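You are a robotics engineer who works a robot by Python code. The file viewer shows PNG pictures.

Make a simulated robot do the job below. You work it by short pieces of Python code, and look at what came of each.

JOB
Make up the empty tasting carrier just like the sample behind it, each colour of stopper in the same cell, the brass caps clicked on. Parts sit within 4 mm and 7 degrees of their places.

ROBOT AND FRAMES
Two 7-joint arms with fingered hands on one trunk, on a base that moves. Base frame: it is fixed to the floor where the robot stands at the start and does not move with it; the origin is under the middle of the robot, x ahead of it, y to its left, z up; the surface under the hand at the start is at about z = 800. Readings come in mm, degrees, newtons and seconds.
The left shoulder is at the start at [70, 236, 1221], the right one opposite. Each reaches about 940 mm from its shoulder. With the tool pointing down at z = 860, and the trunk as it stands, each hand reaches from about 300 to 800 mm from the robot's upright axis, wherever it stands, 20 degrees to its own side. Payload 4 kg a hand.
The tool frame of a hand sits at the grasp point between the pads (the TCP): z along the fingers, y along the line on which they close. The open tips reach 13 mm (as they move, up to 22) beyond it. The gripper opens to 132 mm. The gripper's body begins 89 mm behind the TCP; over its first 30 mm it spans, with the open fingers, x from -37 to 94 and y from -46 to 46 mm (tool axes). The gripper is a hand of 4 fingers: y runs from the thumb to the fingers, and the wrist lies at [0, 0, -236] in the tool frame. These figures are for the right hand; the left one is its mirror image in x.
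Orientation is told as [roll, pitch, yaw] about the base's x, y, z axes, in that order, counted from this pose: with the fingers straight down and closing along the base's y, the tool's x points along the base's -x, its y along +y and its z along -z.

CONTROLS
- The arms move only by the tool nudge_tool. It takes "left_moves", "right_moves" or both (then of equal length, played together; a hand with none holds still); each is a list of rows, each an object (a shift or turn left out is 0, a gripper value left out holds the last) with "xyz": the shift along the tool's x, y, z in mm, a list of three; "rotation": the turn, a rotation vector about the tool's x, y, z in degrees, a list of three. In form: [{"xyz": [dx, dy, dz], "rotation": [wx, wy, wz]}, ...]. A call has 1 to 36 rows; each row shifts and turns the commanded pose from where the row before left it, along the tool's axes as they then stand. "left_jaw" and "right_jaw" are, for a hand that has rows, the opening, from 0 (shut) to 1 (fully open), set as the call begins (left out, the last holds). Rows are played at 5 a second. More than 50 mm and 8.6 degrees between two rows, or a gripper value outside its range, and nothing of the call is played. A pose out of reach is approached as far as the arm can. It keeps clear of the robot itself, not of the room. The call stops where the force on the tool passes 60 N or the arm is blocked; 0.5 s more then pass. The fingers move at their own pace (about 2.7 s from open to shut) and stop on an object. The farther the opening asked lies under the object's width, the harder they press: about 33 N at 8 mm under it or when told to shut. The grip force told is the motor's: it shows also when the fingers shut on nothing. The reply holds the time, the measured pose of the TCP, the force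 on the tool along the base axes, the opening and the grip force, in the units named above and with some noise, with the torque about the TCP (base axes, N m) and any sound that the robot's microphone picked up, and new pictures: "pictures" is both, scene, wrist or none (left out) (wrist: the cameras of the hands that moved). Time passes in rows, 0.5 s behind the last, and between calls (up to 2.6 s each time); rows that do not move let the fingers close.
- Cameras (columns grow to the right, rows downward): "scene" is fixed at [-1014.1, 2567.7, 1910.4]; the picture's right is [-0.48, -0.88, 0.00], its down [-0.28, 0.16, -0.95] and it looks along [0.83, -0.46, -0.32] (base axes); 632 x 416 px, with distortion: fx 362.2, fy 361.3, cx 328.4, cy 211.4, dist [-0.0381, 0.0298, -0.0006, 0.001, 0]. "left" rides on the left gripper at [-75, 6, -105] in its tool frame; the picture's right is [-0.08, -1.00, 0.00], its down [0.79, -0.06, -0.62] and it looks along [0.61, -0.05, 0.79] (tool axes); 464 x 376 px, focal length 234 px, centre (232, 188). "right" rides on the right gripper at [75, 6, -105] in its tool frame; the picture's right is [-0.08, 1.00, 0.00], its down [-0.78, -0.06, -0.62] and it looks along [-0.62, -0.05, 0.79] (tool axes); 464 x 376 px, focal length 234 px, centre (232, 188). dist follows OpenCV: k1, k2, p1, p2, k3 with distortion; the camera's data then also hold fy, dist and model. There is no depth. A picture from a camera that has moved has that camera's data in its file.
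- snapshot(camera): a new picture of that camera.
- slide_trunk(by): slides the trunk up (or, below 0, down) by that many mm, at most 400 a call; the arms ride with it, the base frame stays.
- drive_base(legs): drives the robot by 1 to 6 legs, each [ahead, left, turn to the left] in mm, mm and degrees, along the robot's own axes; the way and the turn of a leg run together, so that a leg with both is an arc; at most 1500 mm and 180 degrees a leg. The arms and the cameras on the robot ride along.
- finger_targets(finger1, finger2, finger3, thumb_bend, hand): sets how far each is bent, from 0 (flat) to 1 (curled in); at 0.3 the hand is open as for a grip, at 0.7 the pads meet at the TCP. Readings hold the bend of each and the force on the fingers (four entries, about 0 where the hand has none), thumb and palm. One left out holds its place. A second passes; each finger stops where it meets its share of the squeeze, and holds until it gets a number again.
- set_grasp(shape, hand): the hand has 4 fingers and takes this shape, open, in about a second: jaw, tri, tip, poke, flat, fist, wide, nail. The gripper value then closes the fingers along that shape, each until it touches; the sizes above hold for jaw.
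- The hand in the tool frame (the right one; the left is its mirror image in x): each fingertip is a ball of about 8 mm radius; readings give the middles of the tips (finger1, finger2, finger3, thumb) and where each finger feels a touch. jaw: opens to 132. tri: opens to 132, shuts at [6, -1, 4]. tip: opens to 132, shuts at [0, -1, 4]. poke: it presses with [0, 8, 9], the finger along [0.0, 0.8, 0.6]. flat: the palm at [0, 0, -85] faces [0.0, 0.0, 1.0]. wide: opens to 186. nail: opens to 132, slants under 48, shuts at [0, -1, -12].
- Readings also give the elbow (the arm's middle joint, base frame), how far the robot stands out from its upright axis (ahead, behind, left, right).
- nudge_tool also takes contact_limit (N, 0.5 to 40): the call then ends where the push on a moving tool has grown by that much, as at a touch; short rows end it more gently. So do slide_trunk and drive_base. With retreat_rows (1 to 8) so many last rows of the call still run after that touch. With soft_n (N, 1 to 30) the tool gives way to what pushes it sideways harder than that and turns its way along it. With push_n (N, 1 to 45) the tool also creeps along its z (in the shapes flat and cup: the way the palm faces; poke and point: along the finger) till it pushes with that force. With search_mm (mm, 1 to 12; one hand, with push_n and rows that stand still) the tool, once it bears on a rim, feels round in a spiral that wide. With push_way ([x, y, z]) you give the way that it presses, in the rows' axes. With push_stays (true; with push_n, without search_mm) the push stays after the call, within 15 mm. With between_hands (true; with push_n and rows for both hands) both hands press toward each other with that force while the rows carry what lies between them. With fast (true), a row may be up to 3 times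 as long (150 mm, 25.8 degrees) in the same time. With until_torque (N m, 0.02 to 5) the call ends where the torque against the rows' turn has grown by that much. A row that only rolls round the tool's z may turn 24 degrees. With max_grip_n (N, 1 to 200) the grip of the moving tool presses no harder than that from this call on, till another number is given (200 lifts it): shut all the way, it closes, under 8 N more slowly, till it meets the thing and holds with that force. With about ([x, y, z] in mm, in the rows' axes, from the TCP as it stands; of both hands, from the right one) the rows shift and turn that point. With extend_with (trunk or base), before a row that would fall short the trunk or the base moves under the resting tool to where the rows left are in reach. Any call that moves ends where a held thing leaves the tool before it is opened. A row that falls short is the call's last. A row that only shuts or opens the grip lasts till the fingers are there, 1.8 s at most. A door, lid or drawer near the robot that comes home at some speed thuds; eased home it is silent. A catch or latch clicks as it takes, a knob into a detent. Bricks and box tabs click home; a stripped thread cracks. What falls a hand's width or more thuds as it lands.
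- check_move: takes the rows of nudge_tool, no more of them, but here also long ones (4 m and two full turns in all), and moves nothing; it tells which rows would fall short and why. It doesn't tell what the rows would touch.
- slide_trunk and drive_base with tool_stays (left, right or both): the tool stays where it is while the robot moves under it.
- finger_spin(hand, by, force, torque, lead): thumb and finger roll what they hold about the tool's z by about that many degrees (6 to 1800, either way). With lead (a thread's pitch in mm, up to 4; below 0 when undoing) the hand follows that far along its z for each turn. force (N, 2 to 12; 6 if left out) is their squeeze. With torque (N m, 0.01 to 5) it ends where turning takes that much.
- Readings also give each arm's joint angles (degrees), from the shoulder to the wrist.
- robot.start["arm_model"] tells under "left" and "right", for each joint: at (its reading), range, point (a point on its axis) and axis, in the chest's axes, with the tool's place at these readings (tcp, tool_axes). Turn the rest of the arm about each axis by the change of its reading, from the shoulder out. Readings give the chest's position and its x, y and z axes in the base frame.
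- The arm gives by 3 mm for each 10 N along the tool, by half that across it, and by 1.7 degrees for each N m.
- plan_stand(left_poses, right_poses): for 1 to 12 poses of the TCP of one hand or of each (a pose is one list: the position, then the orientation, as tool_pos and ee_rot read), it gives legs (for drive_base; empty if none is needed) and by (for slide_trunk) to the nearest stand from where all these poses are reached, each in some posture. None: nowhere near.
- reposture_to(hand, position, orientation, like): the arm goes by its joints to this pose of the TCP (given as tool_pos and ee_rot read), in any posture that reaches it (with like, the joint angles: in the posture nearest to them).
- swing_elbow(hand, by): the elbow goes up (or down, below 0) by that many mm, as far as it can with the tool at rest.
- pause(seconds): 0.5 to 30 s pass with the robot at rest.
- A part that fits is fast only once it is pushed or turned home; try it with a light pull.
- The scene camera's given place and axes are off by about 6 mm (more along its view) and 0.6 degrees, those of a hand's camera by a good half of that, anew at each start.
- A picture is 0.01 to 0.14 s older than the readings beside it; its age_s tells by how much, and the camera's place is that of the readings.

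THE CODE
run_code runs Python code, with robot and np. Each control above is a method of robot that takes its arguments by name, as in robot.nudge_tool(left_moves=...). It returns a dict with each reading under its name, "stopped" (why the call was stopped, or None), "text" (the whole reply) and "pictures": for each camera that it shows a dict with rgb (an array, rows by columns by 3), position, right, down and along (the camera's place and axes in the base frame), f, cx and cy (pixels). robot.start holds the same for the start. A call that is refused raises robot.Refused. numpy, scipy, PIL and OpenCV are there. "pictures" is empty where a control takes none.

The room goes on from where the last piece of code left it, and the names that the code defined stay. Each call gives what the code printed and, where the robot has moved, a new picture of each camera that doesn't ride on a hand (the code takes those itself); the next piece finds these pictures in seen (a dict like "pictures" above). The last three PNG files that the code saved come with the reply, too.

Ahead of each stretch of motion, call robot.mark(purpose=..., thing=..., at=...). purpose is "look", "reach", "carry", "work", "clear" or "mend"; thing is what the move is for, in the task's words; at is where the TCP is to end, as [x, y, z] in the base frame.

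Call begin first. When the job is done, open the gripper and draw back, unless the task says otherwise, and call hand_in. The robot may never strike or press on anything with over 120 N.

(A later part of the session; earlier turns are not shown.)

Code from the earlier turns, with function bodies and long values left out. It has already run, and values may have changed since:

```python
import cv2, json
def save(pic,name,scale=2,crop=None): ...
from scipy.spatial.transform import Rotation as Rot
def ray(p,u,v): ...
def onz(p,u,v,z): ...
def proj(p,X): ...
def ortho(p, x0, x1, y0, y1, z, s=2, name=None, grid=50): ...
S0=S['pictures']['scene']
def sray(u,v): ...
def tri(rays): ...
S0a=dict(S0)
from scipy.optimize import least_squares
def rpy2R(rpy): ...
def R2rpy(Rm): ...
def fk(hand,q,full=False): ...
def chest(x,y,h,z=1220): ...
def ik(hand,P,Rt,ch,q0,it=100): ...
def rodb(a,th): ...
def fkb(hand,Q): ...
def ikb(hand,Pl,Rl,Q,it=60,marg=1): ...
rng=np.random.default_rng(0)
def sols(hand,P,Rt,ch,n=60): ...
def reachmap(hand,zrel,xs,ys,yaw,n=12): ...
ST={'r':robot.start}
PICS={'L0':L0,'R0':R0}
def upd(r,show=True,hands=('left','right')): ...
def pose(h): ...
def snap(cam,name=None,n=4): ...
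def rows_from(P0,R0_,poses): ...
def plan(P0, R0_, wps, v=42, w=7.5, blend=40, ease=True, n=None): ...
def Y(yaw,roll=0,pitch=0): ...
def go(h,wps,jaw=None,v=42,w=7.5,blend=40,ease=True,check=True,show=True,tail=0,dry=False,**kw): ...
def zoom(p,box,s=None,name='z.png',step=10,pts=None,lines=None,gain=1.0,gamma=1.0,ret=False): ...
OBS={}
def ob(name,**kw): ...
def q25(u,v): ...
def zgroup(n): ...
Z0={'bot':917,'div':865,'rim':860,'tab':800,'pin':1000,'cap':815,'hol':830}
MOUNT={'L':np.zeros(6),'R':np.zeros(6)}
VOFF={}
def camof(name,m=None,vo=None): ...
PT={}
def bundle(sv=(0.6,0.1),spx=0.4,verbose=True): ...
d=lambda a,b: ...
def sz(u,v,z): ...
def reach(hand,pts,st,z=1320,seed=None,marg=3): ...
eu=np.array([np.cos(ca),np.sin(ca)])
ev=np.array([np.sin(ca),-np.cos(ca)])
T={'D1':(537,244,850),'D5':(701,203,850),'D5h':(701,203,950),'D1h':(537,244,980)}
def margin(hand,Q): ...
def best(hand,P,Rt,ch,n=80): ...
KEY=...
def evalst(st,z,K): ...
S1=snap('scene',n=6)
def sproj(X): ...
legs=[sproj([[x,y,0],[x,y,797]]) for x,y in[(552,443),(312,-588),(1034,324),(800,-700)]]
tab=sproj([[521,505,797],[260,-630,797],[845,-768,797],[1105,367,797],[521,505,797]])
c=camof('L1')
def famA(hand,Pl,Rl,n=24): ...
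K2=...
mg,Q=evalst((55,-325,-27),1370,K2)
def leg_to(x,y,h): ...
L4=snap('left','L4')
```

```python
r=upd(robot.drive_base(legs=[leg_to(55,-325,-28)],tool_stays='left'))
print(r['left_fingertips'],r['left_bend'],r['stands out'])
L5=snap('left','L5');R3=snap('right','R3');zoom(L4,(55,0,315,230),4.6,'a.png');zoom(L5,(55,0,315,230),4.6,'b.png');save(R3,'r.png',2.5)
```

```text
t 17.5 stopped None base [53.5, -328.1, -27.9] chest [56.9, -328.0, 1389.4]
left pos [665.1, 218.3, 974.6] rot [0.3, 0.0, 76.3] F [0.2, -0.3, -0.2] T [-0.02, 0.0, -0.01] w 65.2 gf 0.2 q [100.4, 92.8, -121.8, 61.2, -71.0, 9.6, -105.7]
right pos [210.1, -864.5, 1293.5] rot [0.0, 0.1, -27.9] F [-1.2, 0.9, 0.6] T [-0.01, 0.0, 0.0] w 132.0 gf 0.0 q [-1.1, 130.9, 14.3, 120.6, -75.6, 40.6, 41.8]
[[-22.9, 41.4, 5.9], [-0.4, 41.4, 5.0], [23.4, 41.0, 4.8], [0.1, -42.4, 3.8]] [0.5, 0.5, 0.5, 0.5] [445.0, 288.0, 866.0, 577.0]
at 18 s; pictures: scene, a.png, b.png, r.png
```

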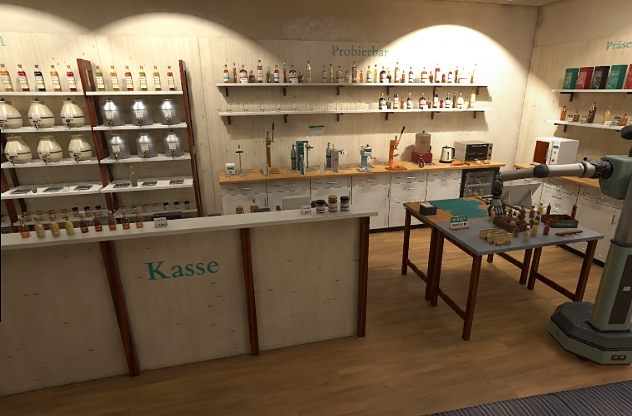

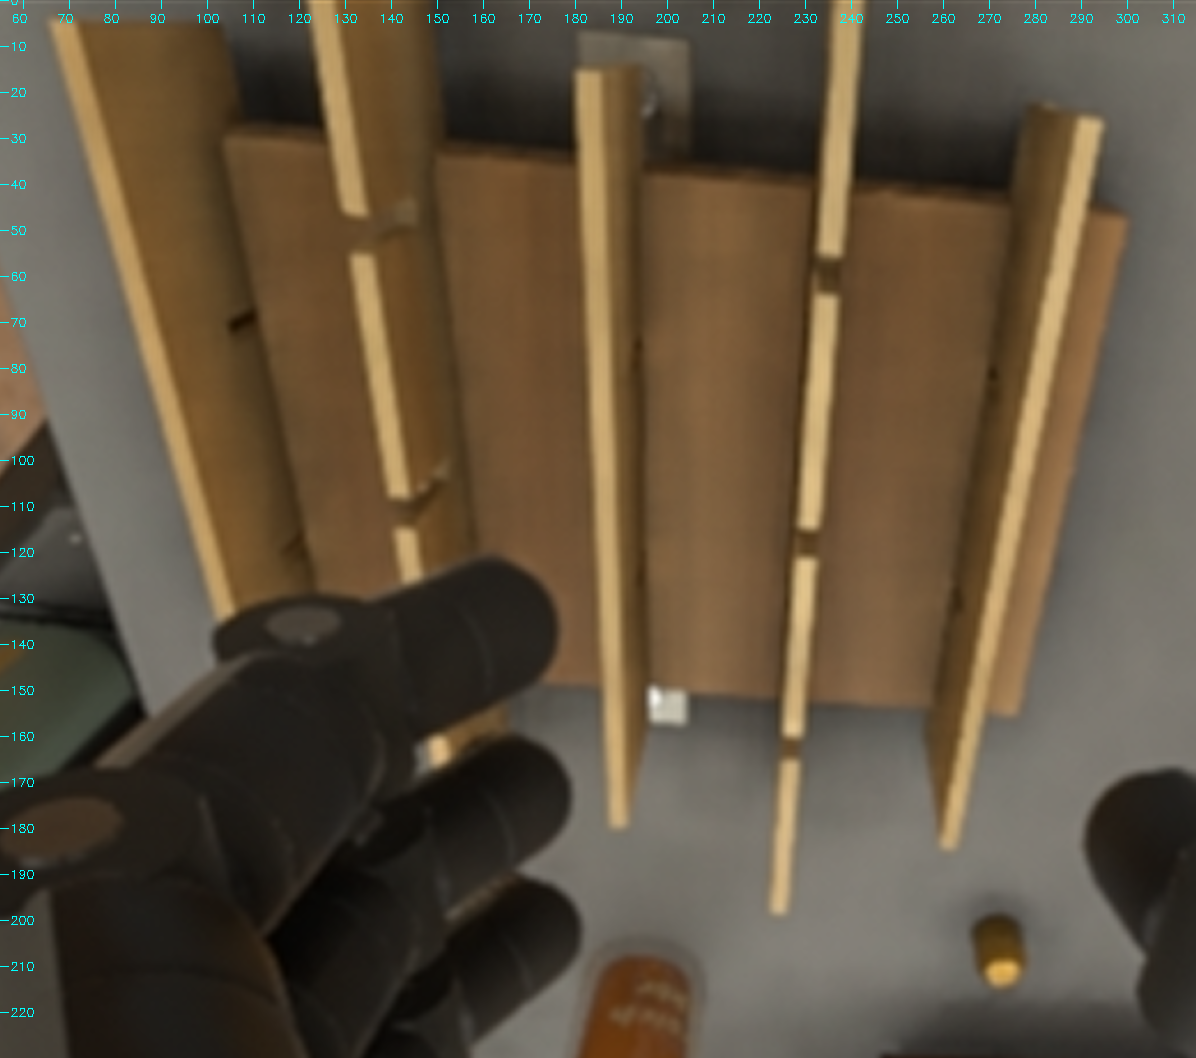

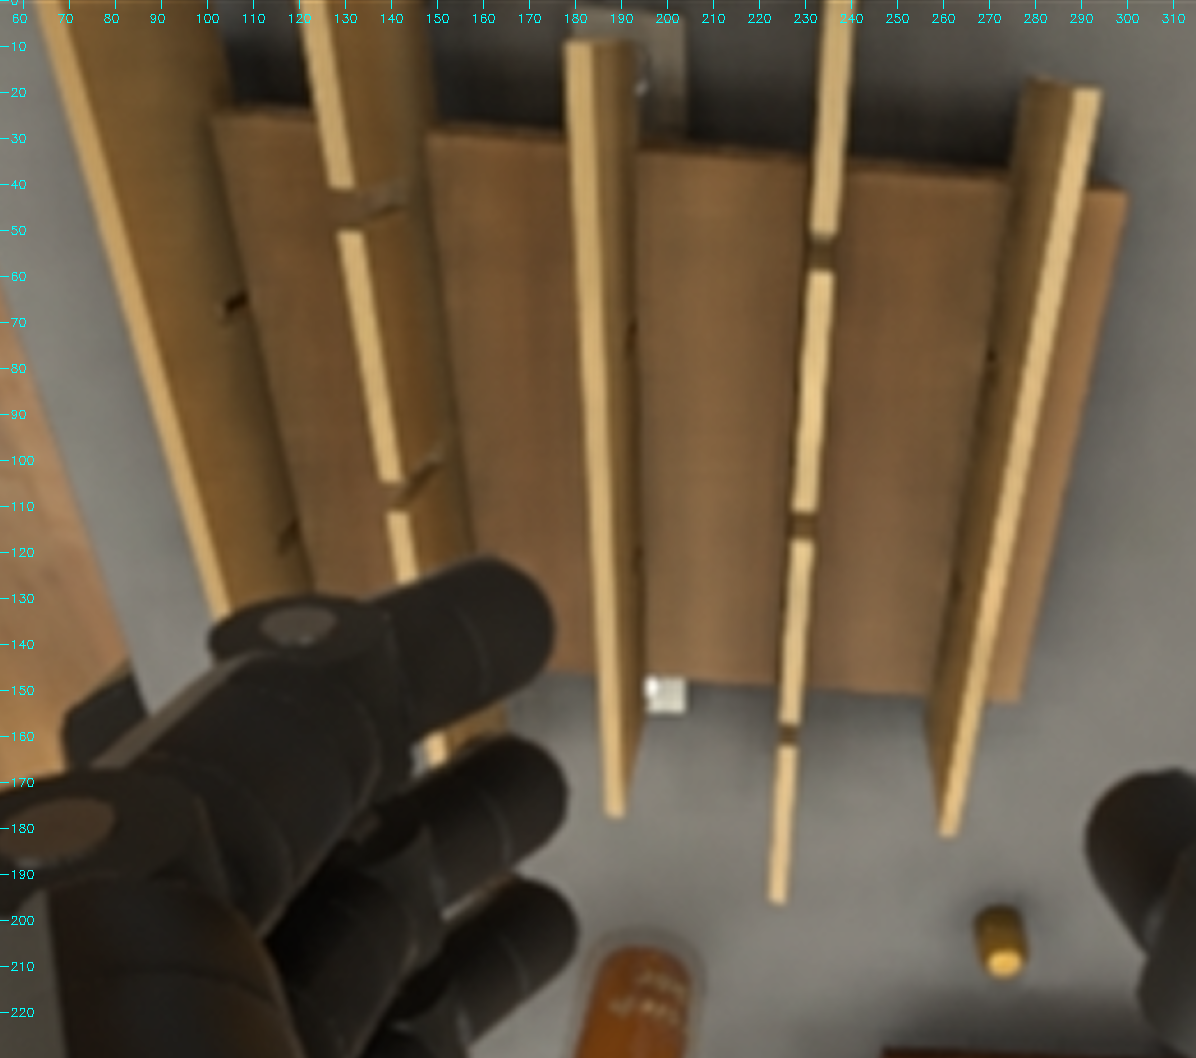

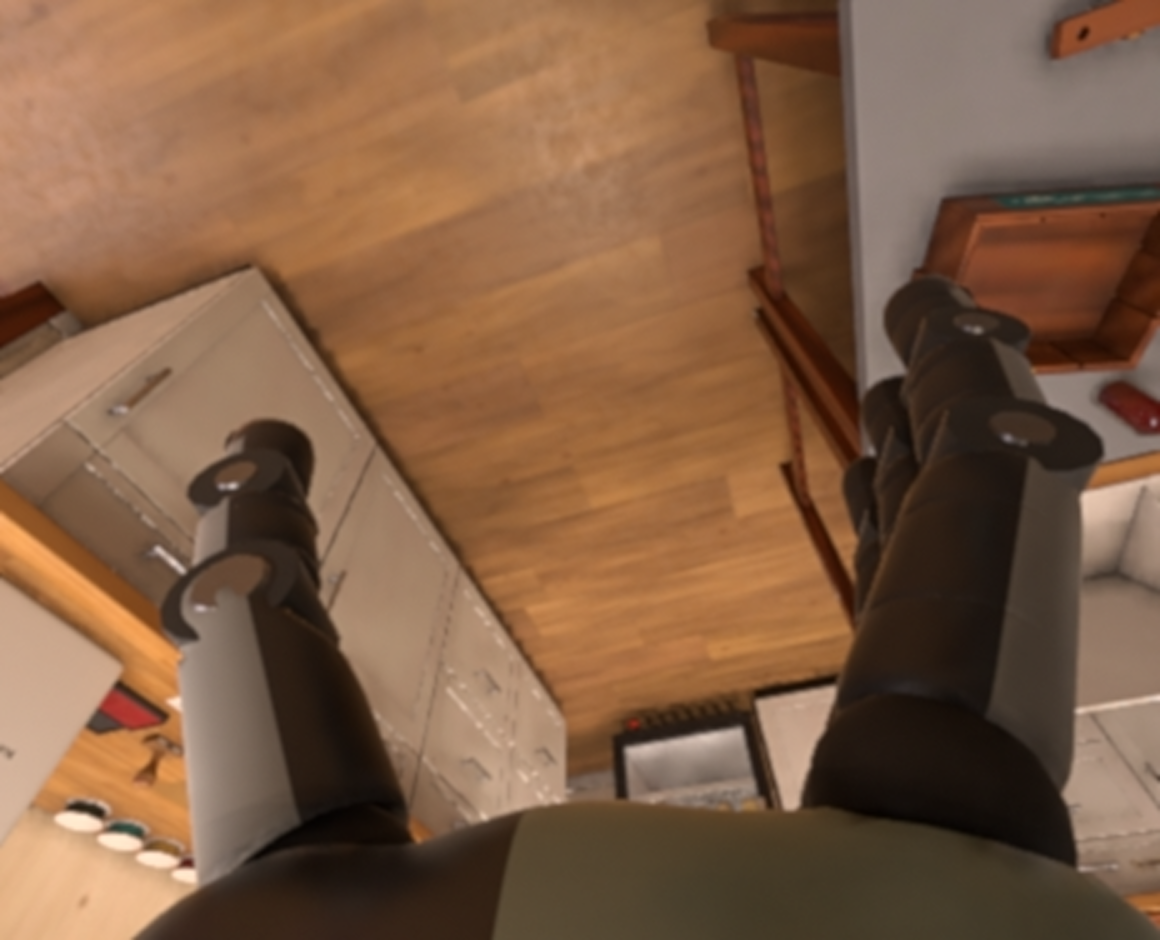

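```python
from scipy.ndimage import map_coordinates, gaussian_filter1d
def zc(U,V,x0,y0,s):return (x0+U/s,y0+V/s)
z4=lambda U,V:zc(U,V,55,0,4.6)
ob('D1b',L4=z4(62,19));ob('D2s3',L4=z4(358,235),L5=z4(346,210));ob('D2s2',L4=z4(403,513),L5=z4(395,497))
ob('D3b',L4=z4(589,70),L5=z4(579,42));ob('D3a',L4=z4(619,828),L5=z4(615,817))
ob('D4s3',L4=z4(828,276),L5=z4(822,253));ob('D4s2',L4=z4(807,544),L5=z4(802,526));ob('D4s1',L4=z4(791,748),L5=z4(787,735));ob('D4a',L4=z4(779,914),L5=z4(777,904))
ob('D5b',L4=z4(1091,118),L5=z4(1088,90));ob('D5a',L4=z4(948,850),L5=z4(948,836));ob('cap1',L4=z4(1002,972),L5=z4(1004,963))
ob('k1',L4=q25(462,697));ob('y1',L4=q25(474,838));ob('w2',L4=q25(1093,805))
ob('FRt',R2=q25(654,292));ob('FRb',R2=q25(650,271));ob('BLt',R2=q25(829,474));ob('pinR',R2=q25(654,471));ob('holeR',R2=q25(763,129));ob('holeL',R2=q25(1069,79));ob('y2',R2=q25(726,612));ob('cap2',R2=q25(649,524))
del OBS[('FLt','L2')]
bundle()
def camtool(h):
    s=-1 if h=='left' else 1
    # nominal camera in the tool frame, from the start readings
    p=PICS['L0' if h=='left' else 'R0'];r=robot.start
    Rt=rpy2R(r[h+'_ee_rot']);Rc=np.array([p['right'],p['down'],p['along']]).T
    return Rt.T@(np.array(p['position'])-r[h+'_tool_pos']),Rt.T@Rc
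print(camtool('left'))
np.set_printoptions(precision=4);print(camtool('left')[1]);np.set_printoptions(precision=1)
def edgepts(img,pts,nrm,w=3,chan=None,sign=0):
    g=img.astype(float);ts=np.arange(-w,w+.01,.1);out=[];st=[]
    for p,n in zip(pts,nrm):
        xy=p[None]+ts[:,None]*n[None]
        pr=np.stack([map_coordinates(g[...,k],[xy[:,1],xy[:,0]],order=1,mode='nearest') for k in range(3)],1)
        d=gaussian_filter1d(pr,6,axis=0,order=1,mode='nearest')*10
        m=np.linalg.norm(d,axis=1) if sign==0 else sign*d.sum(1)/1.7
        i=m.argmax();out.append(p+ts[i]*n);st.append(m[i] if 0<i<len(ts)-1 else 0)
    return np.array(out),np.array(st)
def fitsphere(p,c,r,a0,a1,R=None):
    for it in range(3):
        a=np.radians(np.linspace(a0,a1,25));n=np.c_[np.cos(a),np.sin(a)]
        e,s=edgepts(p['rgb'],np.array(c)+r*n,n,2.5,sign=1);e=e[s>3]
        d=np.c_[(e[:,0]-231.5)/p['f'],(e[:,1]-187.5)/p['f'],np.ones(len(e))];d/=np.linalg.norm(d,axis=1)[:,None]
        v=np.linalg.lstsq(d,np.ones(len(d)),rcond=None)[0];al=np.arccos(1/np.linalg.norm(v))
        c=(231.5+p['f']*v[0]/v[2],187.5+p['f']*v[1]/v[2]);r=np.linalg.norm(e-c,axis=1).mean()
    return np.array(c),np.degrees(al),d,e
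TIPS=[]
for nm,c,r,a0,a1,X in[('L4',(161.5,135.5),15,-100,55,(-23,41.3,5.2)),('L4',(166.5,173),13,-100,50,(0,41.3,5.2)),('L4',(169.5,202.5),11.5,-90,50,(23,41.3,5.2)),('L4',(304,182),13,150,270,(0,-42.4,3.8))]:
    cc,al,d,e=fitsphere(PICS[nm],c,r,a0,a1);TIPS.append((d,np.array(X,float),e))
    cp,cR=camtool('left');m=MOUNT['L'];cp2=cp+cR@m[:3];cR2=cR@Rot.from_rotvec(np.radians(m[3:])).as_matrix()
    f=lambda cp,cR:(lambda v:np.array([231.5+233.7*v[0]/v[2],187.5+233.7*v[1]/v[2]]))(cR.T@(X-cp))
    print(cc,'radius',round(np.sin(np.radians(al))*np.linalg.norm(X-cp2),2),'nominal',f(cp,cR),'fit',f(cp2,cR2))
zoom(L4,(120,100,340,240),5,'a.png',pts=np.concatenate([t[2] for t in TIPS]))
for n,p in PT.items():
    if n[0]=='D':print(n,p)
```

```text
mount {'L': [-1.51, -5.88, -1.39, 0.08, 0.11, 0.11], 'R': [-0.4, 1.4, -0.95, 0.16, 0.34, 0.34]} sd [1.06, 1.82, 1.99, 0.11, 0.15, 0.15, 1.94, 2.16, 2.22, 0.16, 0.16, 0.15]
z {'Scap': (996.9, np.float64(2.6)), 'bot': (913.9, np.float64(2.6)), 'cap': (811.4, np.float64(2.9)), 'div': (855.3, np.float64(2.7)), 'hol': (821.8, np.float64(2.8)), 'pin': (989.7, np.float64(2.6)), 'rim': (856.7, np.float64(2.8)), 'tab': (796.4, np.float64(2.9))}
voff {'L0': [-0.05, 0.04, -0.56, 0.03, -0.02, -0.02], 'L1': [0.15, 0.3, -0.14, -0.02, -0.04, 0.03], 'L2': [0.13, -0.36, 0.09, -0.02, 0.12, 0.03], 'L4': [-0.8, -0.25, 0.31, 0.0, -0.08, -0.02], 'L5': [0.4, 0.09, 0.2, 0.01, 0.05, -0.0], 'R0': [-0.07, 0.24, -0.31, -0.0, -0.02, 0.07], 'R1': [0.12, -0.03, 0.34, -0.01, 0.05, -0.07], 'R2': [-0.07, -0.16, -0.07, 0.02, -0.0, 0.03]}
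rms 0.34 [(('FRt', 'R2'), np.float64(1.5))]
(array([ -74.8,    6.8, -102.9]), array([[-0.1,  0.8,  0.6],
       [-1. , -0.1, -0.1],
       [-0. , -0.6,  0.8]]))
[[-0.0778  0.786   0.6134]
 [-0.997  -0.0593 -0.0506]
 [-0.0033 -0.6154  0.7882]]
[161.4 136.4] radius 7.3 nominal [152.8 131. ] fit [156.2 143.9]
[165.7 173.1] radius 7.4 nominal [158.1 169.9] fit [161.1 181. ]
[169.2 202.8] radius 7.41 nominal [162.4 201. ] fit [165.1 210.8]
[306.3 182.8] radius 8.75 nominal [307.1 180.5] fit [308.4 191. ]
D1a [519.1 169.9 855.3]
D1b [555.2 319.9 855.3]
D2a [553.8 134.8 855.3]
D2b [602.3 333.9 855.3]
D2s1 [566.1 185.2 855.3]
D2s2 [578.  234.6 855.3]
D2s3 [589.7 283.7 855.3]
D3a [600.6 149.2 855.3]
D4a [635.4 114.8 855.3]
D4s1 [647.7 165.9 855.3]
D4s2 [659.6 214.9 855.3]
D5a [682.5 129.4 855.3]
D3b [637.2 300.  855.3]
D4s3 [671.6 263.8 855.3]
D5b [719.  280.2 855.3]
at 18 s; pictures: a.png
```

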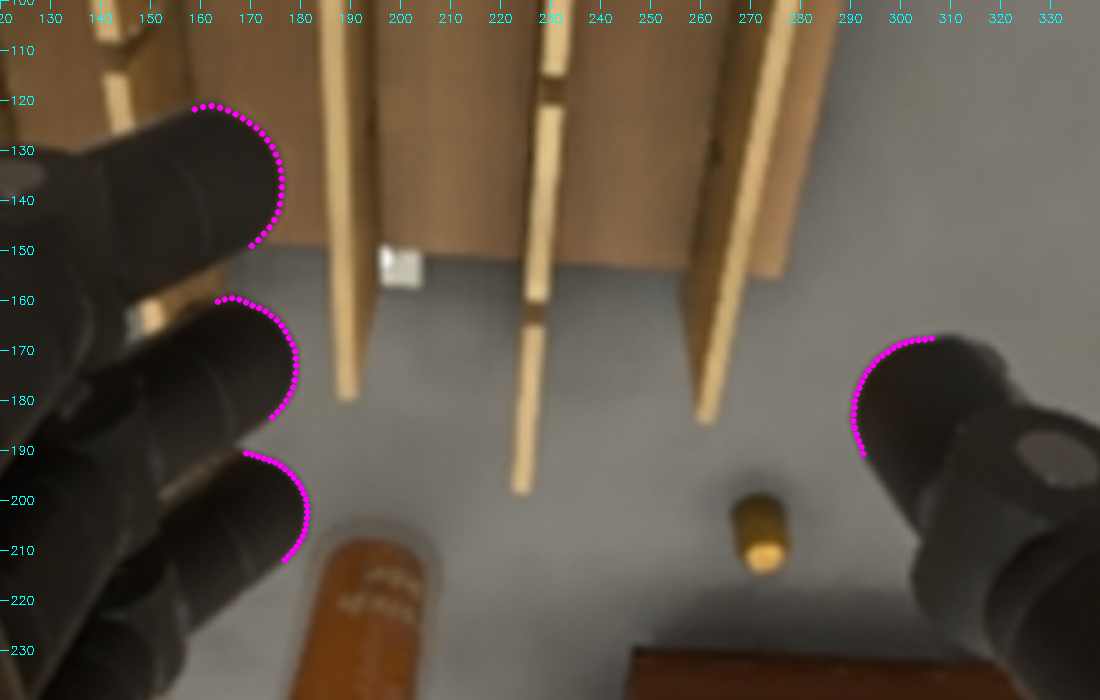

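```python
np.set_printoptions(precision=2)
cp,cR=camtool('left');U,_,Vt=np.linalg.svd(cR);cR=U@Vt
m=MOUNT['L'];cR2=cR@Rot.from_rotvec(np.radians(m[3:])).as_matrix();print('fit cam in tool',cp+cR@m[:3])
ds=[]
for d,X,e in TIPS:
    v=np.linalg.lstsq(d,np.ones(len(d)),rcond=None)[0];t=cR2@v;ds.append(t/t[2])
ds=np.array(ds);print(ds)
h,cx=np.linalg.lstsq(np.c_[ds[:3,0],np.ones(3)],[-23,0,23],rcond=None)[0];print('h',h,'cx',cx,'y rel',ds[:,1]*h)
for cx in(-75,-78,-80):print(cx,(np.array([-23,0,23,0])-cx)/ds[:,0])
for nm,P,r in[('L1',[557.0,61.1,1151.7],[.2,.3,0]),('L2',[669.2,131.6,1132.8],[-.1,0,76.9]),('L3',[665.4,133.7,1134.2],[-.4,.3,77]),('L4',[663.2,220.8,976.1],[0,-.2,76.5]),('L5',[665.1,218.3,974.6],[.3,0,76.3])]:
    print(nm,rpy2R(r).T@(PICS[nm]['position']-P))
for i in range(4):
    p=robot.snapshot(camera='left');print(np.array(p['pictures']['left']['position']),np.array(p['pictures']['left']['along'])*1000)
print(p['text'],p['taken'])
```

```text
fit cam in tool [ -80.19    8.68 -100.41]
[[ 0.5   0.28  1.  ]
 [ 0.71  0.28  1.  ]
 [ 0.91  0.28  1.  ]
 [ 0.71 -0.46  1.  ]]
h 111.9078843331241 cx -79.064811398899 y rel [ 31.34  31.34  31.29 -51.85]
-75 [103.81 106.13 107.46 104.91]
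-78 [109.8  110.38 110.75 109.11]
-80 [113.79 113.21 112.94 111.9 ]
L1 [ -75.15    6.57 -104.77]
L2 [ -73.13    6.77 -104.11]
L3 [ -74.69    5.05 -102.83]
L4 [ -74.24    4.98 -102.44]
L5 [ -72.8     7.58 -103.26]
[ 675.5  290.7 1077.9] [-103.9 -607.5 -787.5]
[ 675.5  290.7 1077.9] [-103.9 -607.5 -787.5]
[ 675.5  290.7 1077.9] [-103.9 -607.5 -787.5]
[ 675.5  290.7 1077.9] [-103.9 -607.5 -787.5]
taken
at 18 s; pictures: none, as the robot has not moved
```

```python
print(ST['r']['text'])
for i in range(5):
    r=robot.pause(seconds=0.5);p=robot.snapshot(camera='left')['pictures']['left']
    print(r['t'],r['left_tool_pos'],r['left_ee_rot'],r['chest position'],np.array(p['position']),np.array(p['along'])*1000,np.array(p['right'])*1000,r['left_joint angles'])
```

```text
t: 17.5
left_tool_pos: [665.1, 218.3, 974.6]
left_ee_rot: [0.3, 0.0, 76.3]
left_contact_force: [0.2, -0.3, -0.2]
left_torque: [-0.02, 0.0, -0.01]
left_grip_width: 65.2
left_grasp_force: 0.2
left_shape: jaw
left_bend: [0.5, 0.5, 0.5, 0.5]
left_finger forces: [0.0, 0.0, 0.0, 0.0, 0.1, 0.0]
left_fingertips: [[-22.9, 41.4, 5.9], [-0.4, 41.4, 5.0], [23.4, 41.0, 4.8], [0.1, -42.4, 3.8]]
left_joint angles: [100.4, 92.8, -121.8, 61.2, -71.0, 9.6, -105.7]
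left_elbow: [400.3, 151.0, 1374.2]
right_tool_pos: [210.1, -864.5, 1293.5]
right_ee_rot: [0.0, 0.1, -27.9]
right_contact_force: [-1.2, 0.9, 0.6]
right_torque: [-0.01, 0.0, 0.0]
right_grip_width: 132.0
right_grasp_force: 0.0
right_shape: jaw
right_bend: [0.3, 0.3, 0.3, 0.3]
right_finger forces: [0.1, 0.0, 0.0, 0.0, 0.0, 0.0]
right_fingertips: [[22.9, 74.0, 4.4], [0.4, 74.2, 5.0], [-23.0, 74.1, 5.0], [-0.3, -75.2, 3.3]]
right_joint angles: [-1.1, 130.9, 14.3, 120.6, -75.6, 40.6, 41.8]
right_elbow: [-84.0, -811.6, 1622.2]
trunk travel left (down, up): [-869.0, 71.0]
robot x, y, heading: [53.5, -328.1, -27.9]
stands out: [445.0, 288.0, 866.0, 577.0]
chest position: [56.9, -328.0, 1389.4]
chest axes: [[0.883, -0.4693, -0.002], [0.4693, 0.883, -0.0006], [0.0021, -0.0005, 1.0]]
18.0 [665.3, 218.8, 974.4] [0.3, 0.0, 76.3] [56.8, -327.3, 1389.3] [ 675.7  291.2 1077.7] [-103.7 -607.6 -787.4] [ 986.7 -162.9   -4.4] [100.5, 92.8, -121.8, 61.2, -71.0, 9.6, -105.7]
18.5 [664.3, 217.6, 975.6] [0.3, 0.0, 76.3] [56.7, -327.1, 1389.3] [ 676.7  290.5 1078.7] [-104.1 -608.1 -787. ] [ 986.6 -163.5   -4.2] [100.5, 92.8, -121.8, 61.2, -71.0, 9.6, -105.7]
19.1 [664.3, 217.5, 975.6] [0.3, 0.0, 76.3] [56.7, -327.1, 1389.3] [ 676.7  290.4 1078.8] [-104.2 -608.  -787. ] [ 986.6 -163.6   -4.2] [100.5, 92.8, -121.8, 61.2, -71.0, 9.6, -105.7]
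19.6 [664.2, 217.5, 975.6] [0.3, 0.0, 76.3] [56.7, -327.2, 1389.3] [ 676.7  290.4 1078.8] [-104.2 -608.  -787. ] [ 986.6 -163.6   -4.3] [100.5, 92.8, -121.8, 61.2, -71.0, 9.6, -105.7]
20.1 [664.2, 217.5, 975.6] [0.3, 0.0, 76.3] [56.7, -327.2, 1389.3] [ 676.7  290.4 1078.8] [-104.2 -608.  -787. ] [ 986.6 -163.5   -4.3] [100.5, 92.8, -121.8, 61.2, -71.0, 9.6, -105.7]
at 20 s; pictures: scene
```

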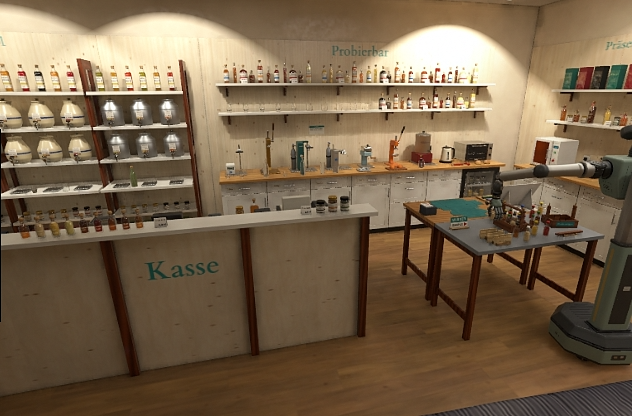

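```python
import inspect
cR_nom={'L':cR}
def bundle(sv=(0.7,0.06),spx=0.4,verbose=True):
    names=sorted({k[0] for k in OBS});views=sorted({k[1] for k in OBS});groups=sorted({zgroup(n) for n in names})
    z0=np.array([Z0.get(g,900.) for g in groups],float);xy0=[]
    for n in names:
        v=[k[1] for k in OBS if k[0]==n][0];xy0.append(PT[n][:2] if n in PT else onz(camof(v),*OBS[(n,v)],Z0.get(zgroup(n),900.))[:2])
    x0=np.r_[MOUNT['L'],MOUNT['R'],np.zeros(6*len(views)),z0,np.ravel(xy0)]
    nv=len(views);ng=len(groups);gi=np.array([groups.index(zgroup(n)) for n in names])
    byv={v:([names.index(k[0]) for k in OBS if k[1]==v],np.array([OBS[k] for k in OBS if k[1]==v])) for v in views}
    def un(x):
        return {'L':x[:6],'R':x[6:12]},x[12:12+6*nv].reshape(-1,6),np.c_[x[12+6*nv+ng:].reshape(-1,2),x[12+6*nv:12+6*nv+ng][gi]]
    def res(x):
        m,vo,P=un(x);r=[]
        for i,v in enumerate(views):
            r.append(((proj(camof(v,m[v[0]],vo[i]),P[byv[v][0]])-byv[v][1])/spx).ravel())
        r+= [m['L']/np.repeat([4,.35],3),m['R']/np.repeat([4,.35],3),(vo/np.repeat(sv,3)).ravel(),(x[12+6*nv:12+6*nv+ng]-z0)/50,(cR@m['L'][:3]-LPRI)/LSD]
        return np.concatenate(r)
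    s=least_squares(res,x0,loss='soft_l1',f_scale=2)
    m,vo,P=un(s.x);sd=np.sqrt(np.diag(np.linalg.inv(s.jac.T@s.jac)))
    MOUNT.update(m)
    for i,v in enumerate(views):VOFF[v]=vo[i]
    for n,p in zip(names,P):PT[n]=p
    for g,z in zip(groups,s.x[12+6*nv:]):Z0[g]=float(z)
    if verbose:
        print('mount',{k:np.round(v,2).tolist() for k,v in m.items()},'L in tool',cR@m['L'][:3],'sd',np.round(sd[:12],2).tolist())
        print('z',{g:(round(Z0[g],1),round(float(a),1)) for g,a in zip(groups,sd[12+6*nv:])})
        print('voff',{v:np.round(VOFF[v],2).tolist() for v in views[-12:]})
        e={k:float(np.linalg.norm(proj(camof(k[1]),PT[k[0]])-OBS[k])) for k in OBS};print('rms',np.sqrt(np.mean(np.square(list(e.values())))).round(2),[(k,round(v,1)) for k,v in e.items() if v>1])
LPRI=np.array([-5,3,-2.6]);LSD=np.array([1.5,1.2,0.7])
bundle();upd(r,False)
dd=PT['D4s3']-PT['D4a'];yawD=np.degrees(np.arctan2(dd[1],dd[0]));dd/=np.linalg.norm(dd)
G4=PT['D4s2']-12.5*dd;print(G4,yawD)
robot.mark(purpose='reach',thing='long divider',at=[float(G4[0]),float(G4[1]),float(G4[2]-1.5)])
r=go('left',[(G4+[0,0,26],Y(yawD))],jaw=0.105,v=22)
print(r['left_fingertips'])
L6=snap('left','L6');c=camof('L6')
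zoom(L6,(0,0,464,376),2.6,'a.png',step=20,lines=[proj(c,[PT['D4a'],PT['D4s3']])],pts=proj(c,[PT[k] for k in('D4s1','D4s2','D4s3')]))
```

```text
mount {'L': [-2.07, -2.75, -5.16, 0.06, 0.16, 0.1], 'R': [-0.36, 4.1, -4.7, 0.14, 0.38, 0.35]} L in tool [-5.17  2.49 -2.37] sd [0.83, 0.76, 0.73, 0.09, 0.13, 0.14, 2.04, 2.11, 1.77, 0.15, 0.16, 0.14]
z {'Scap': (1001.9, 1.3), 'bot': (919.1, 1.3), 'cap': (816.7, 1.9), 'div': (860.6, 1.3), 'hol': (827.0, 1.7), 'pin': (994.7, 1.5), 'rim': (861.9, 1.7), 'tab': (801.7, 1.9)}
voff {'L0': [0.04, 0.06, -0.6, 0.01, -0.01, -0.01], 'L1': [0.17, 0.41, -0.1, -0.0, -0.02, 0.02], 'L2': [0.42, -0.52, 0.07, -0.01, 0.06, 0.01], 'L4': [-1.1, -0.27, 0.37, 0.0, -0.04, -0.01], 'L5': [0.39, 0.06, 0.26, 0.01, 0.02, -0.01], 'R0': [-0.18, 0.36, -0.42, -0.0, -0.02, 0.04], 'R1': [0.2, 0.01, 0.37, -0.01, 0.03, -0.05], 'R2': [-0.03, -0.25, -0.08, 0.01, 0.0, 0.01]}
rms 0.35 [(('holeL', 'L2'), 1.0), (('FRt', 'R2'), 1.5)]
[656.22 202.69 860.57] 76.41423508308739
t 21.7 stopped None base [53.5, -327.9, -27.9] chest [56.7, -327.3, 1389.3]
left pos [653.9, 202.6, 885.2] rot [0.3, 0.1, 76.3] F [0.5, -0.5, 0.2] T [-0.01, -0.01, 0.0] w 16.5 gf 0.1 q [86.0, 86.3, -131.5, 62.8, -48.1, 18.8, -92.0]
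  >> left joints allow a turn about the tool's z of: [80.0, -260.0]
[[-22.8, 15.3, 5.0], [0.1, 15.0, 5.1], [23.4, 14.7, 4.7], [-0.1, -13.8, 2.6]]
at 22 s; pictures: scene, a.png
```

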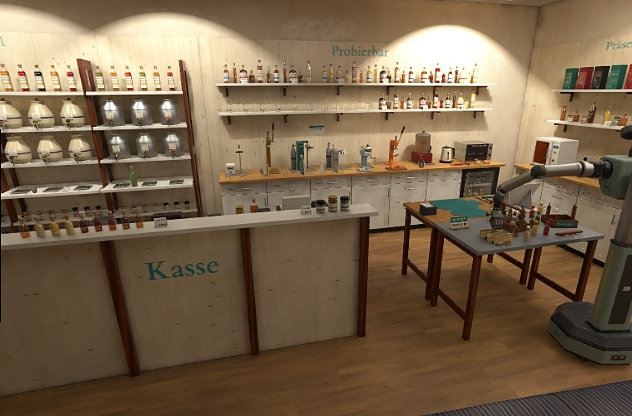

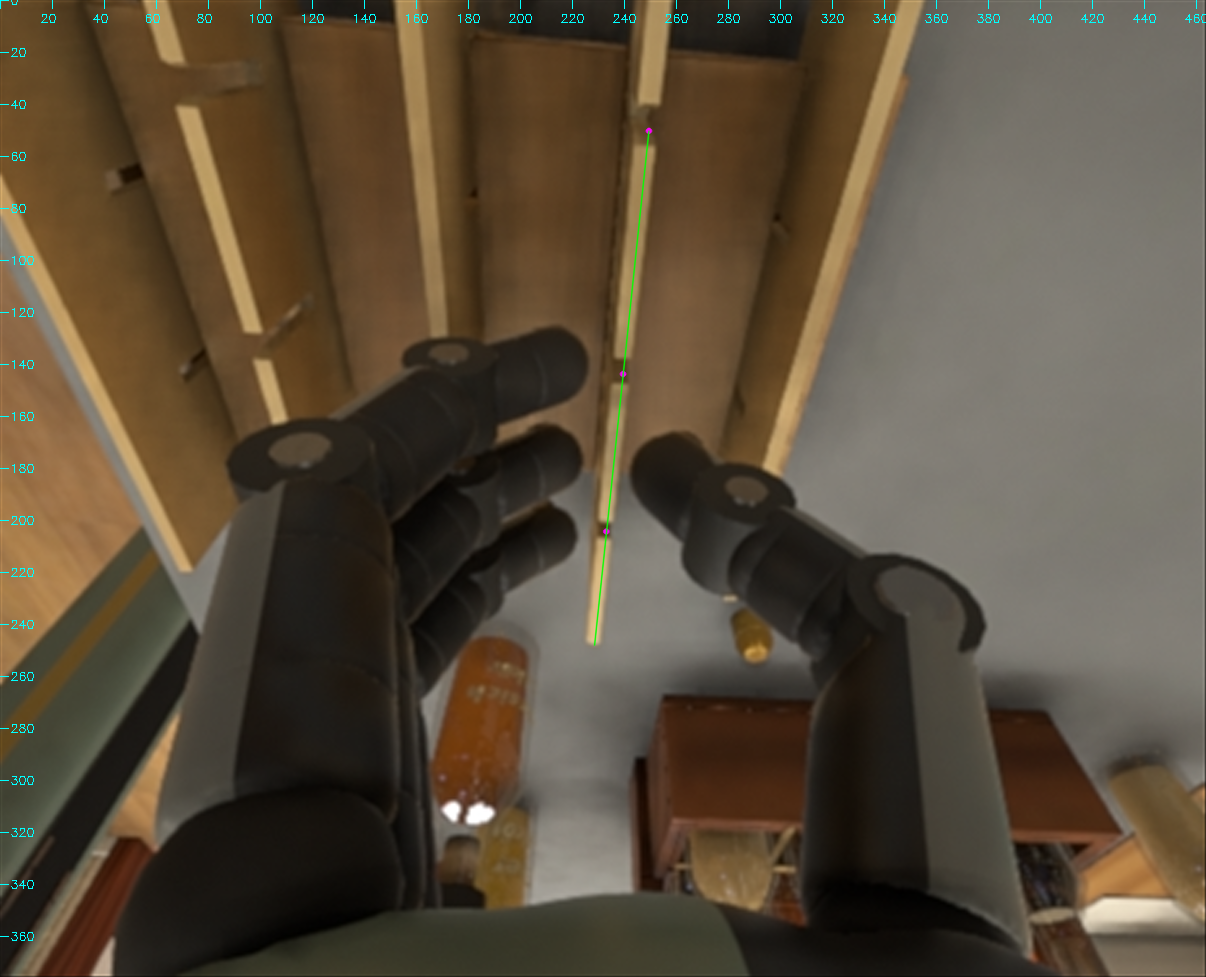

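```python
CT_NOM=np.array([-74.3,6.3,-103.6])
_r=np.array([-0.078,-0.997,0.]);_a=np.array([0.6148,-0.0481,0.7872]);_r/=np.linalg.norm(_r);_a-=_r*(_a@_r);_a/=np.linalg.norm(_a)
# mean nominal mount rotation from the readings so far
Rs=[]
for nm,rr in[('L0',[.2,.2,0]),('L1',[.2,.3,0]),('L2',[-.1,0,76.9]),('L3',[-.4,.3,77]),('L4',[0,-.2,76.5]),('L5',[.3,0,76.3]),('L6',[.3,.1,76.3])]:
    camof(nm);Rs.append(rpy2R(rr).T@PICS[nm]['Rc'])
cRn=Rot.from_matrix(Rs).mean().as_matrix();print(np.round(cRn*1000),[np.degrees(Rot.from_matrix(a@cRn.T).as_rotvec()).round(2) for a in Rs])
def CT():
    m=MOUNT['L'];return CT_NOM+cRn@m[:3],cRn@Rot.from_rotvec(np.radians(m[3:])).as_matrix()
def camR(c):return np.array([c['right'],c['down'],c['along']]).T
def tcp_of(c):
    p,Rm=CT();Rt=camR(c)@Rm.T;return np.array(c['position'])-Rt@p,Rt
def toolcam(pic):
    p,Rm=CT();return {'position':p,'right':Rm[:,0],'down':Rm[:,1],'along':Rm[:,2],'f':pic['f'],'cx':pic['cx']-.5,'cy':pic['cy']-.5,'rgb':pic['rgb']}
print(CT()[0],tcp_of(camof('L6'))[0],R2rpy(tcp_of(camof('L6'))[1]))
zoom(L6,(200,20,290,160),8,'a.png');zoom(L6,(190,130,280,260),8,'b.png')
```

```text
[[ -77.  785.  614.]
 [-997.  -60.  -48.]
 [  -1. -616.  788.]] [array([ 0.13, -0.07, -0.03]), array([ 0.11, -0.07, -0.1 ]), array([-0.09,  0.14, -0.02]), array([ 0.  , -0.03, -0.08]), array([-0.09,  0.06,  0.03]), array([-0.01,  0.03,  0.12]), array([-0.07, -0.05,  0.09])]
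[ -79.47    8.78 -105.97] [654.44 202.92 884.82] [ 0.37  0.05 76.21]
at 22 s; pictures: a.png, b.png
```

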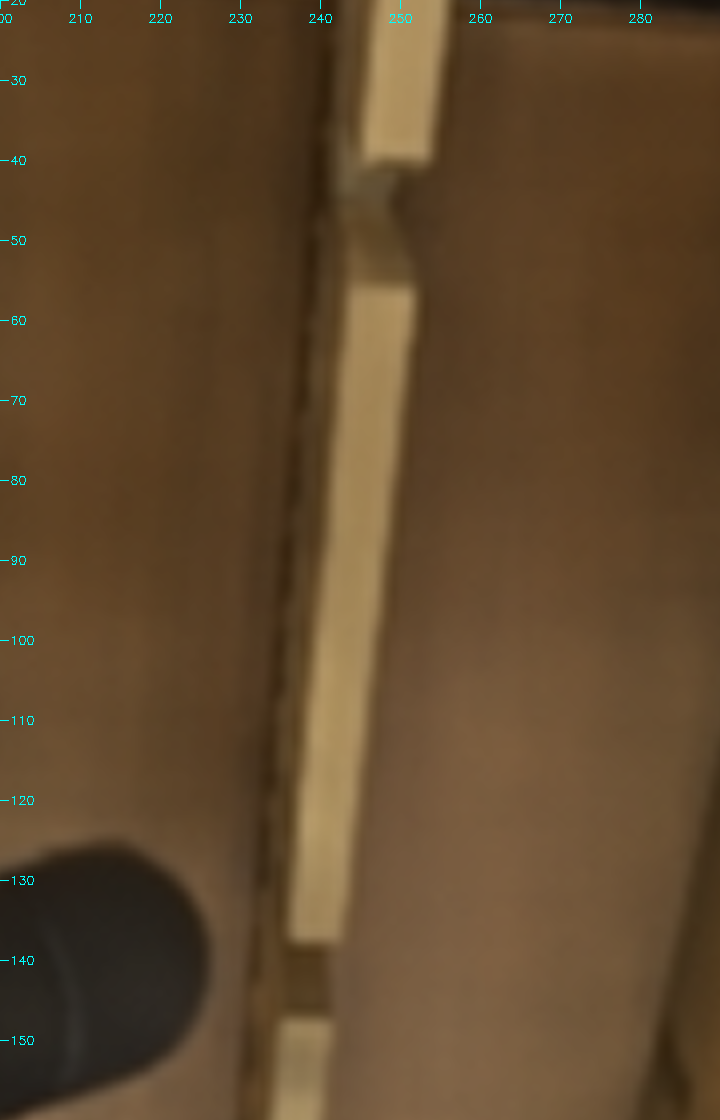

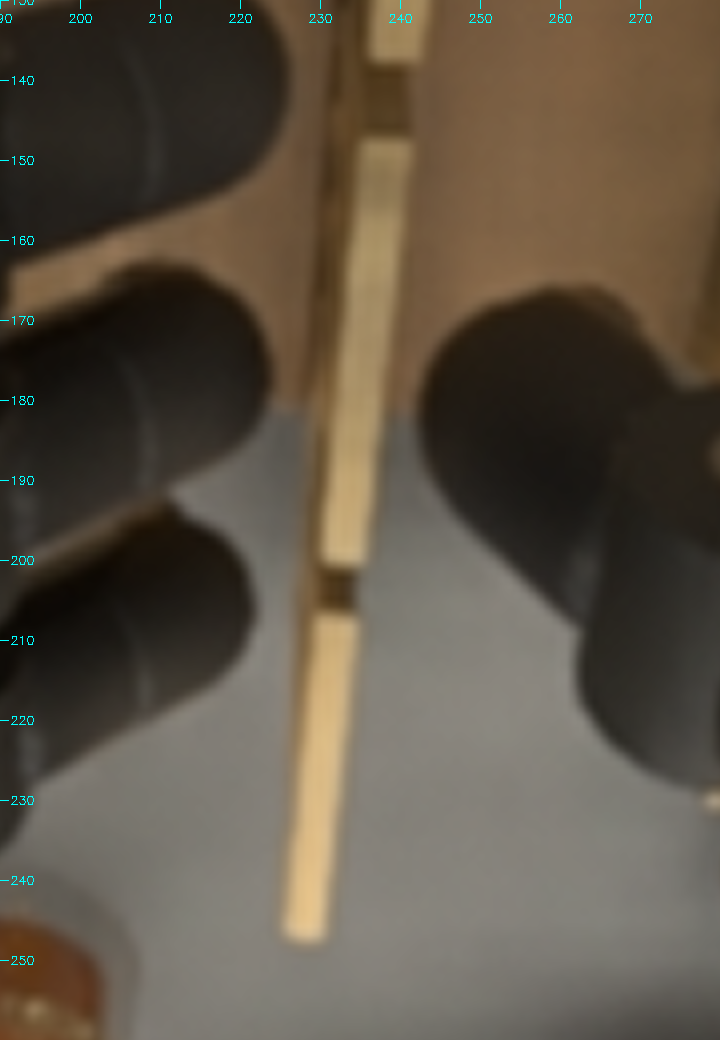

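```python
ob('D4s3',L6=(248.6,48.3));ob('D4s2',L6=(238.8,142.6));ob('D4s1',L6=(232.6,203.8));ob('D4a',L6=(228,247.7))
bundle()
c=camof('L6');P,Rt=tcp_of(c);print(P,R2rpy(Rt))
for uv in[(249.4,40),(247.8,56),(245.2,40),(253.9,40),(239.3,137.8),(238.3,147.3),(236,137.8),(242.6,137.8),(232.9,200.8),(232.1,206.8),(228,247.7),(225.5,247),(230.7,247)]:
    print(uv,Rt.T@(onz(c,*uv,Z0['div'])-P))
dd=PT['D4s3']-PT['D4a'];yawD=np.degrees(np.arctan2(dd[1],dd[0]));dd/=np.linalg.norm(dd)
G4=PT['D4s2']-12.5*dd;print(G4,yawD,[np.linalg.norm(PT[a]-PT[b]) for a,b in[('D4s3','D4s2'),('D4s2','D4s1'),('D4s1','D4a'),('D3a','D3b'),('D5a','D5b')]])
```

```text
mount {'L': [-2.06, -2.61, -5.07, 0.07, 0.16, 0.09], 'R': [-0.3, 4.0, -4.6, 0.14, 0.39, 0.34]} L in tool [-5.    2.46 -2.38] sd [0.8, 0.74, 0.72, 0.09, 0.13, 0.14, 1.97, 2.08, 1.76, 0.15, 0.16, 0.14]
z {'Scap': (1001.9, 1.3), 'bot': (919.0, 1.2), 'cap': (816.6, 1.8), 'div': (860.6, 1.2), 'hol': (827.0, 1.6), 'pin': (994.6, 1.4), 'rim': (861.9, 1.6), 'tab': (801.6, 1.8)}
voff {'L0': [0.02, 0.07, -0.6, 0.01, -0.01, -0.01], 'L1': [0.17, 0.43, -0.08, -0.01, -0.02, 0.02], 'L2': [0.35, -0.61, -0.02, -0.01, 0.06, 0.02], 'L4': [-1.22, -0.39, 0.23, 0.0, -0.04, -0.01], 'L5': [0.28, -0.05, 0.11, 0.01, 0.02, -0.01], 'L6': [0.24, 0.33, 0.38, -0.0, 0.0, 0.0], 'R0': [-0.18, 0.37, -0.43, -0.0, -0.02, 0.04], 'R1': [0.19, 0.01, 0.37, -0.01, 0.03, -0.05], 'R2': [-0.02, -0.26, -0.07, 0.01, 0.0, 0.01]}
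rms 0.34 [(('holeL', 'L2'), 1.0), (('FRt', 'R2'), 1.5)]
[654.61 202.38 884.73] [ 0.36  0.05 76.21]
(249.4, 40) [-67.03  -1.22  24.09]
(247.8, 56) [-60.34  -1.27  24.1 ]
(245.2, 40) [-66.87   0.76  24.1 ]
(253.9, 40) [-67.2   -3.35  24.08]
(239.3, 137.8) [-16.54  -1.41  24.13]
(238.3, 147.3) [-10.08  -1.42  24.14]
(236, 137.8) [-16.38   0.59  24.15]
(242.6, 137.8) [-16.69  -3.4   24.12]
(232.9, 200.8) [34.28 -1.67 24.18]
(232.1, 206.8) [40.33 -1.56 24.18]
(228, 247.7) [89.53 -1.83 24.22]
(225.5, 247) [88.73  0.43 24.24]
(230.7, 247) [88.36 -4.14 24.21]
[656.08 202.8  860.57] 76.42487180323056 [np.float64(50.31644818221397), np.float64(50.433149446098604), np.float64(52.36491093903453), np.float64(154.96859105642253), np.float64(154.89719866342426)]
at 22 s; pictures: none, as the robot has not moved
```

```python
def rel(rows,h='left',jaw=None,show=True,**kw):
    rr=[]
    for a in rows:
        a=list(a)+[0]*(6-len(a));rr.append({'xyz':[float(x) for x in a[:3]],'rotation':[float(x) for x in a[3:]]})
    k={h+'_moves':rr}
    if jaw is not None:k[h+'_jaw']=float(jaw)
    return upd(robot.nudge_tool(**k,**kw),show,(h,))
def fing(h='left'):
    r=ST['r'];print('tips',r[h+'_fingertips'],'ff',r[h+'_finger forces'],'bend',r[h+'_bend'])
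Rt=tcp_of(camof('L6'))[1];rv=np.degrees(Rot.from_matrix(Rt.T@Y(76.42)).as_rotvec());print(rv)
rel([(-0.4,-1.2,8,*(rv/2)),(-0.3,-0.8,8,*(rv/2)),(0,0,6),(0,0,4.3)],contact_limit=4);fing()
robot.mark(purpose='reach',thing='long divider',at=[656,203,858])
rel([(0,0,0)]*3,jaw=0,max_grip_n=15);fing()
L7=snap('left','L7');save(L7,'a.png',2.5)
```

```text
[ 0.36 -0.05 -0.21]
t 23.2 stopped None base [53.5, -327.9, -27.9] chest [56.2, -326.8, 1386.8]
left pos [657.0, 202.4, 858.2] rot [-0.3, 0.2, 76.5] F [-0.4, 0.4, -1.8] T [0.02, 0.0, 0.0] w 14.5 gf 0.1 q [75.6, 83.3, -127.2, 60.0, -41.5, 21.5, -88.4]
  >> left joints allow a turn about the tool's z of: [80.0, -260.0]
tips [[-22.8, 15.3, 5.0], [0.1, 15.0, 5.1], [23.4, 14.7, 4.7], [-0.2, -15.8, 2.9]] ff [0.1, 0.0, 0.1, 0.0, 0.1, 0.0] bend [0.66, 0.66, 0.66, 0.66]
t 24.8 stopped None base [53.5, -327.9, -27.9] chest [55.9, -326.9, 1386.8]
left pos [657.2, 202.9, 859.5] rot [-0.2, 0.2, 76.5] F [-0.8, 0.3, 0.3] T [0.02, 0.04, -0.03] w 1.6 gf 15.2 q [75.6, 83.2, -127.3, 59.9, -41.5, 21.6, -88.4]
  >> left joints allow a turn about the tool's z of: [80.0, -260.0]
tips [[-23.1, 7.1, 4.6], [-0.2, 6.8, 5.8], [23.3, 7.7, 4.8], [-0.2, -9.4, 2.8]] ff [4.3, 4.4, 4.4, 0.0, 12.1, 0.0] bend [0.7, 0.7, 0.7, 0.69]
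at 25 s; pictures: scene, a.png
```

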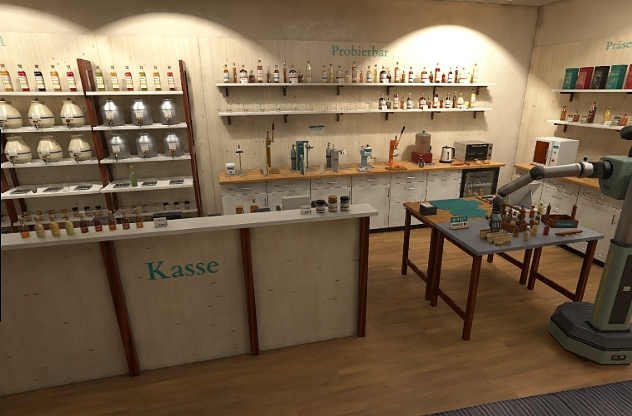

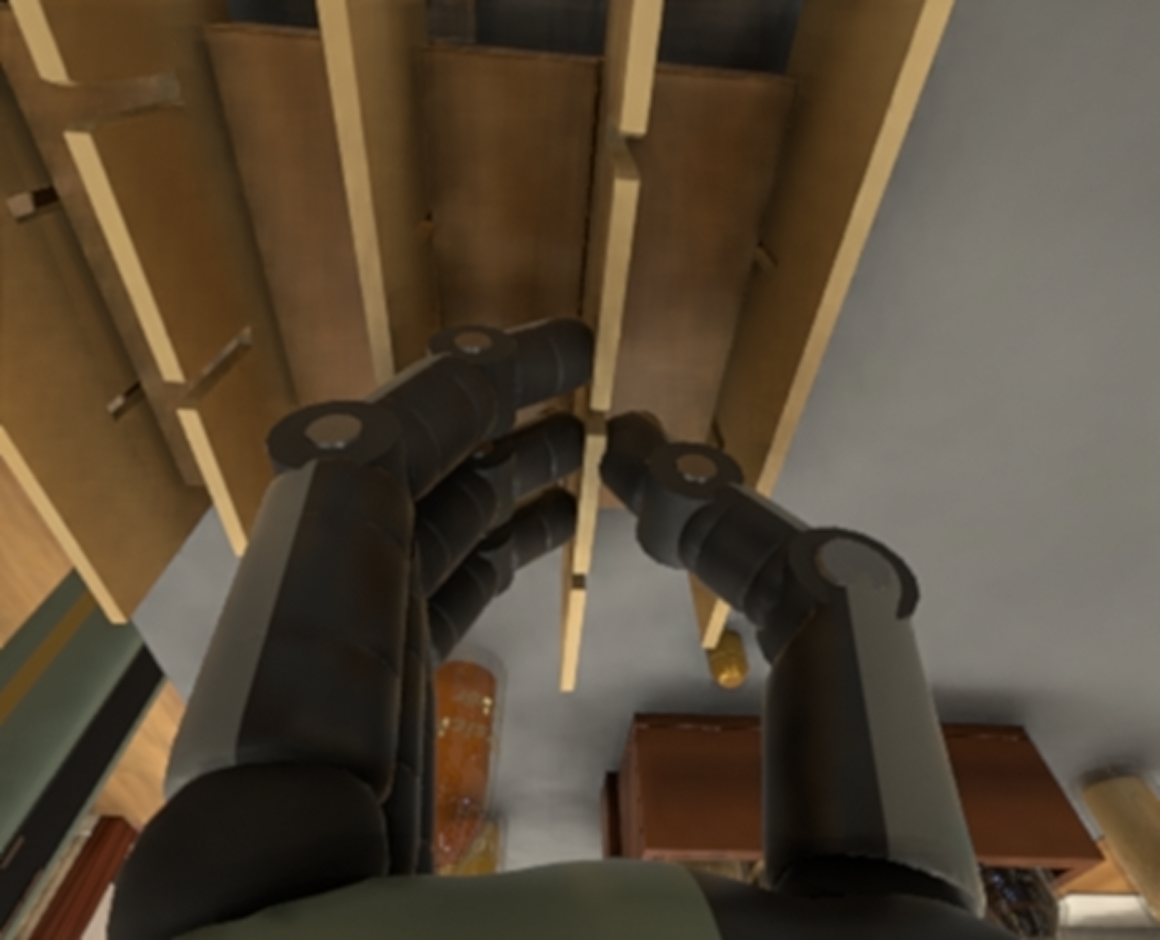

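```python
CC=(PT['FRt']+PT['BLt'])[:2]/2;print(CC,(PT['pinL']+PT['pinR'])/2,np.degrees(np.arctan2(*(PT['pinL']-PT['pinR'])[1::-1])))
P0,_=pose('left')
tg=np.r_[CC+25*ev+45*eu,1062]
W=[(P0+[0,0,85],Y(76.4)),((632,90,1065),Y(74)),((610,-200,1068),Y(67)),(tg,Y(61))]
def go(h,wps,jaw=None,v=42,w=7.5,blend=40,ease=True,show=True,tail=0,dry=False,start=None,**kw):
    P0,R0_=pose(h) if start is None else start
    rows=rows_from(P0,R0_,plan(P0,R0_,wps,v,w,blend,ease))
    ch=robot.check_move(**{h+'_moves':rows})['text'].split('\n')
    if dry or not ch[0].startswith('every row'):
        print(len(rows),ch)
        if not dry: raise RuntimeError('not in reach')
        return
    rows+=[{'xyz':[0,0,0]}]*tail
    a={h+'_moves':rows}
    if jaw is not None:a[h+'_jaw']=float(jaw)
    return upd(robot.nudge_tool(**a,**kw),show,(h,))
robot.mark(purpose='carry',thing='long divider',at=[float(a) for a in tg])
go('left',W,v=40,blend=30);fing()
L8=snap('left','L8');save(L8,'a.png',2.5)
```

```text
[ 580.02 -545.  ] [ 579.37 -543.85  994.57] 61.164264413416134
23 ['left hand would fall short: row 20, 21, 22, 23 (row 20: joint 1, 2 at its end (1 is at the shoulder); short by 42.0 mm and 1.0 degrees; another posture of the arm reaches the last pose; with extend_with the robot looks for a place from which the rows are in reach)', 'left fingertips at the last pose, as now bent (base frame): [[628.0, -495.0, 1054.0], [617.0, -515.0, 1054.0], [606.0, -535.0, 1054.0], [631.0, -523.0, 1056.0]]']
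Traceback (most recent call last):
  File "code29", line 19, in <module>
    go('left',W,v=40,blend=30);fing()
    ~~^^^^^^^^^^^^^^^^^^^^^^^^
  File "code29", line 12, in go
    if not dry: raise RuntimeError('not in reach')
                ^^^^^^^^^^^^^^^^^^^^^^^^^^^^^^^^^^
RuntimeError: not in reach
at 25 s; pictures: scene
```

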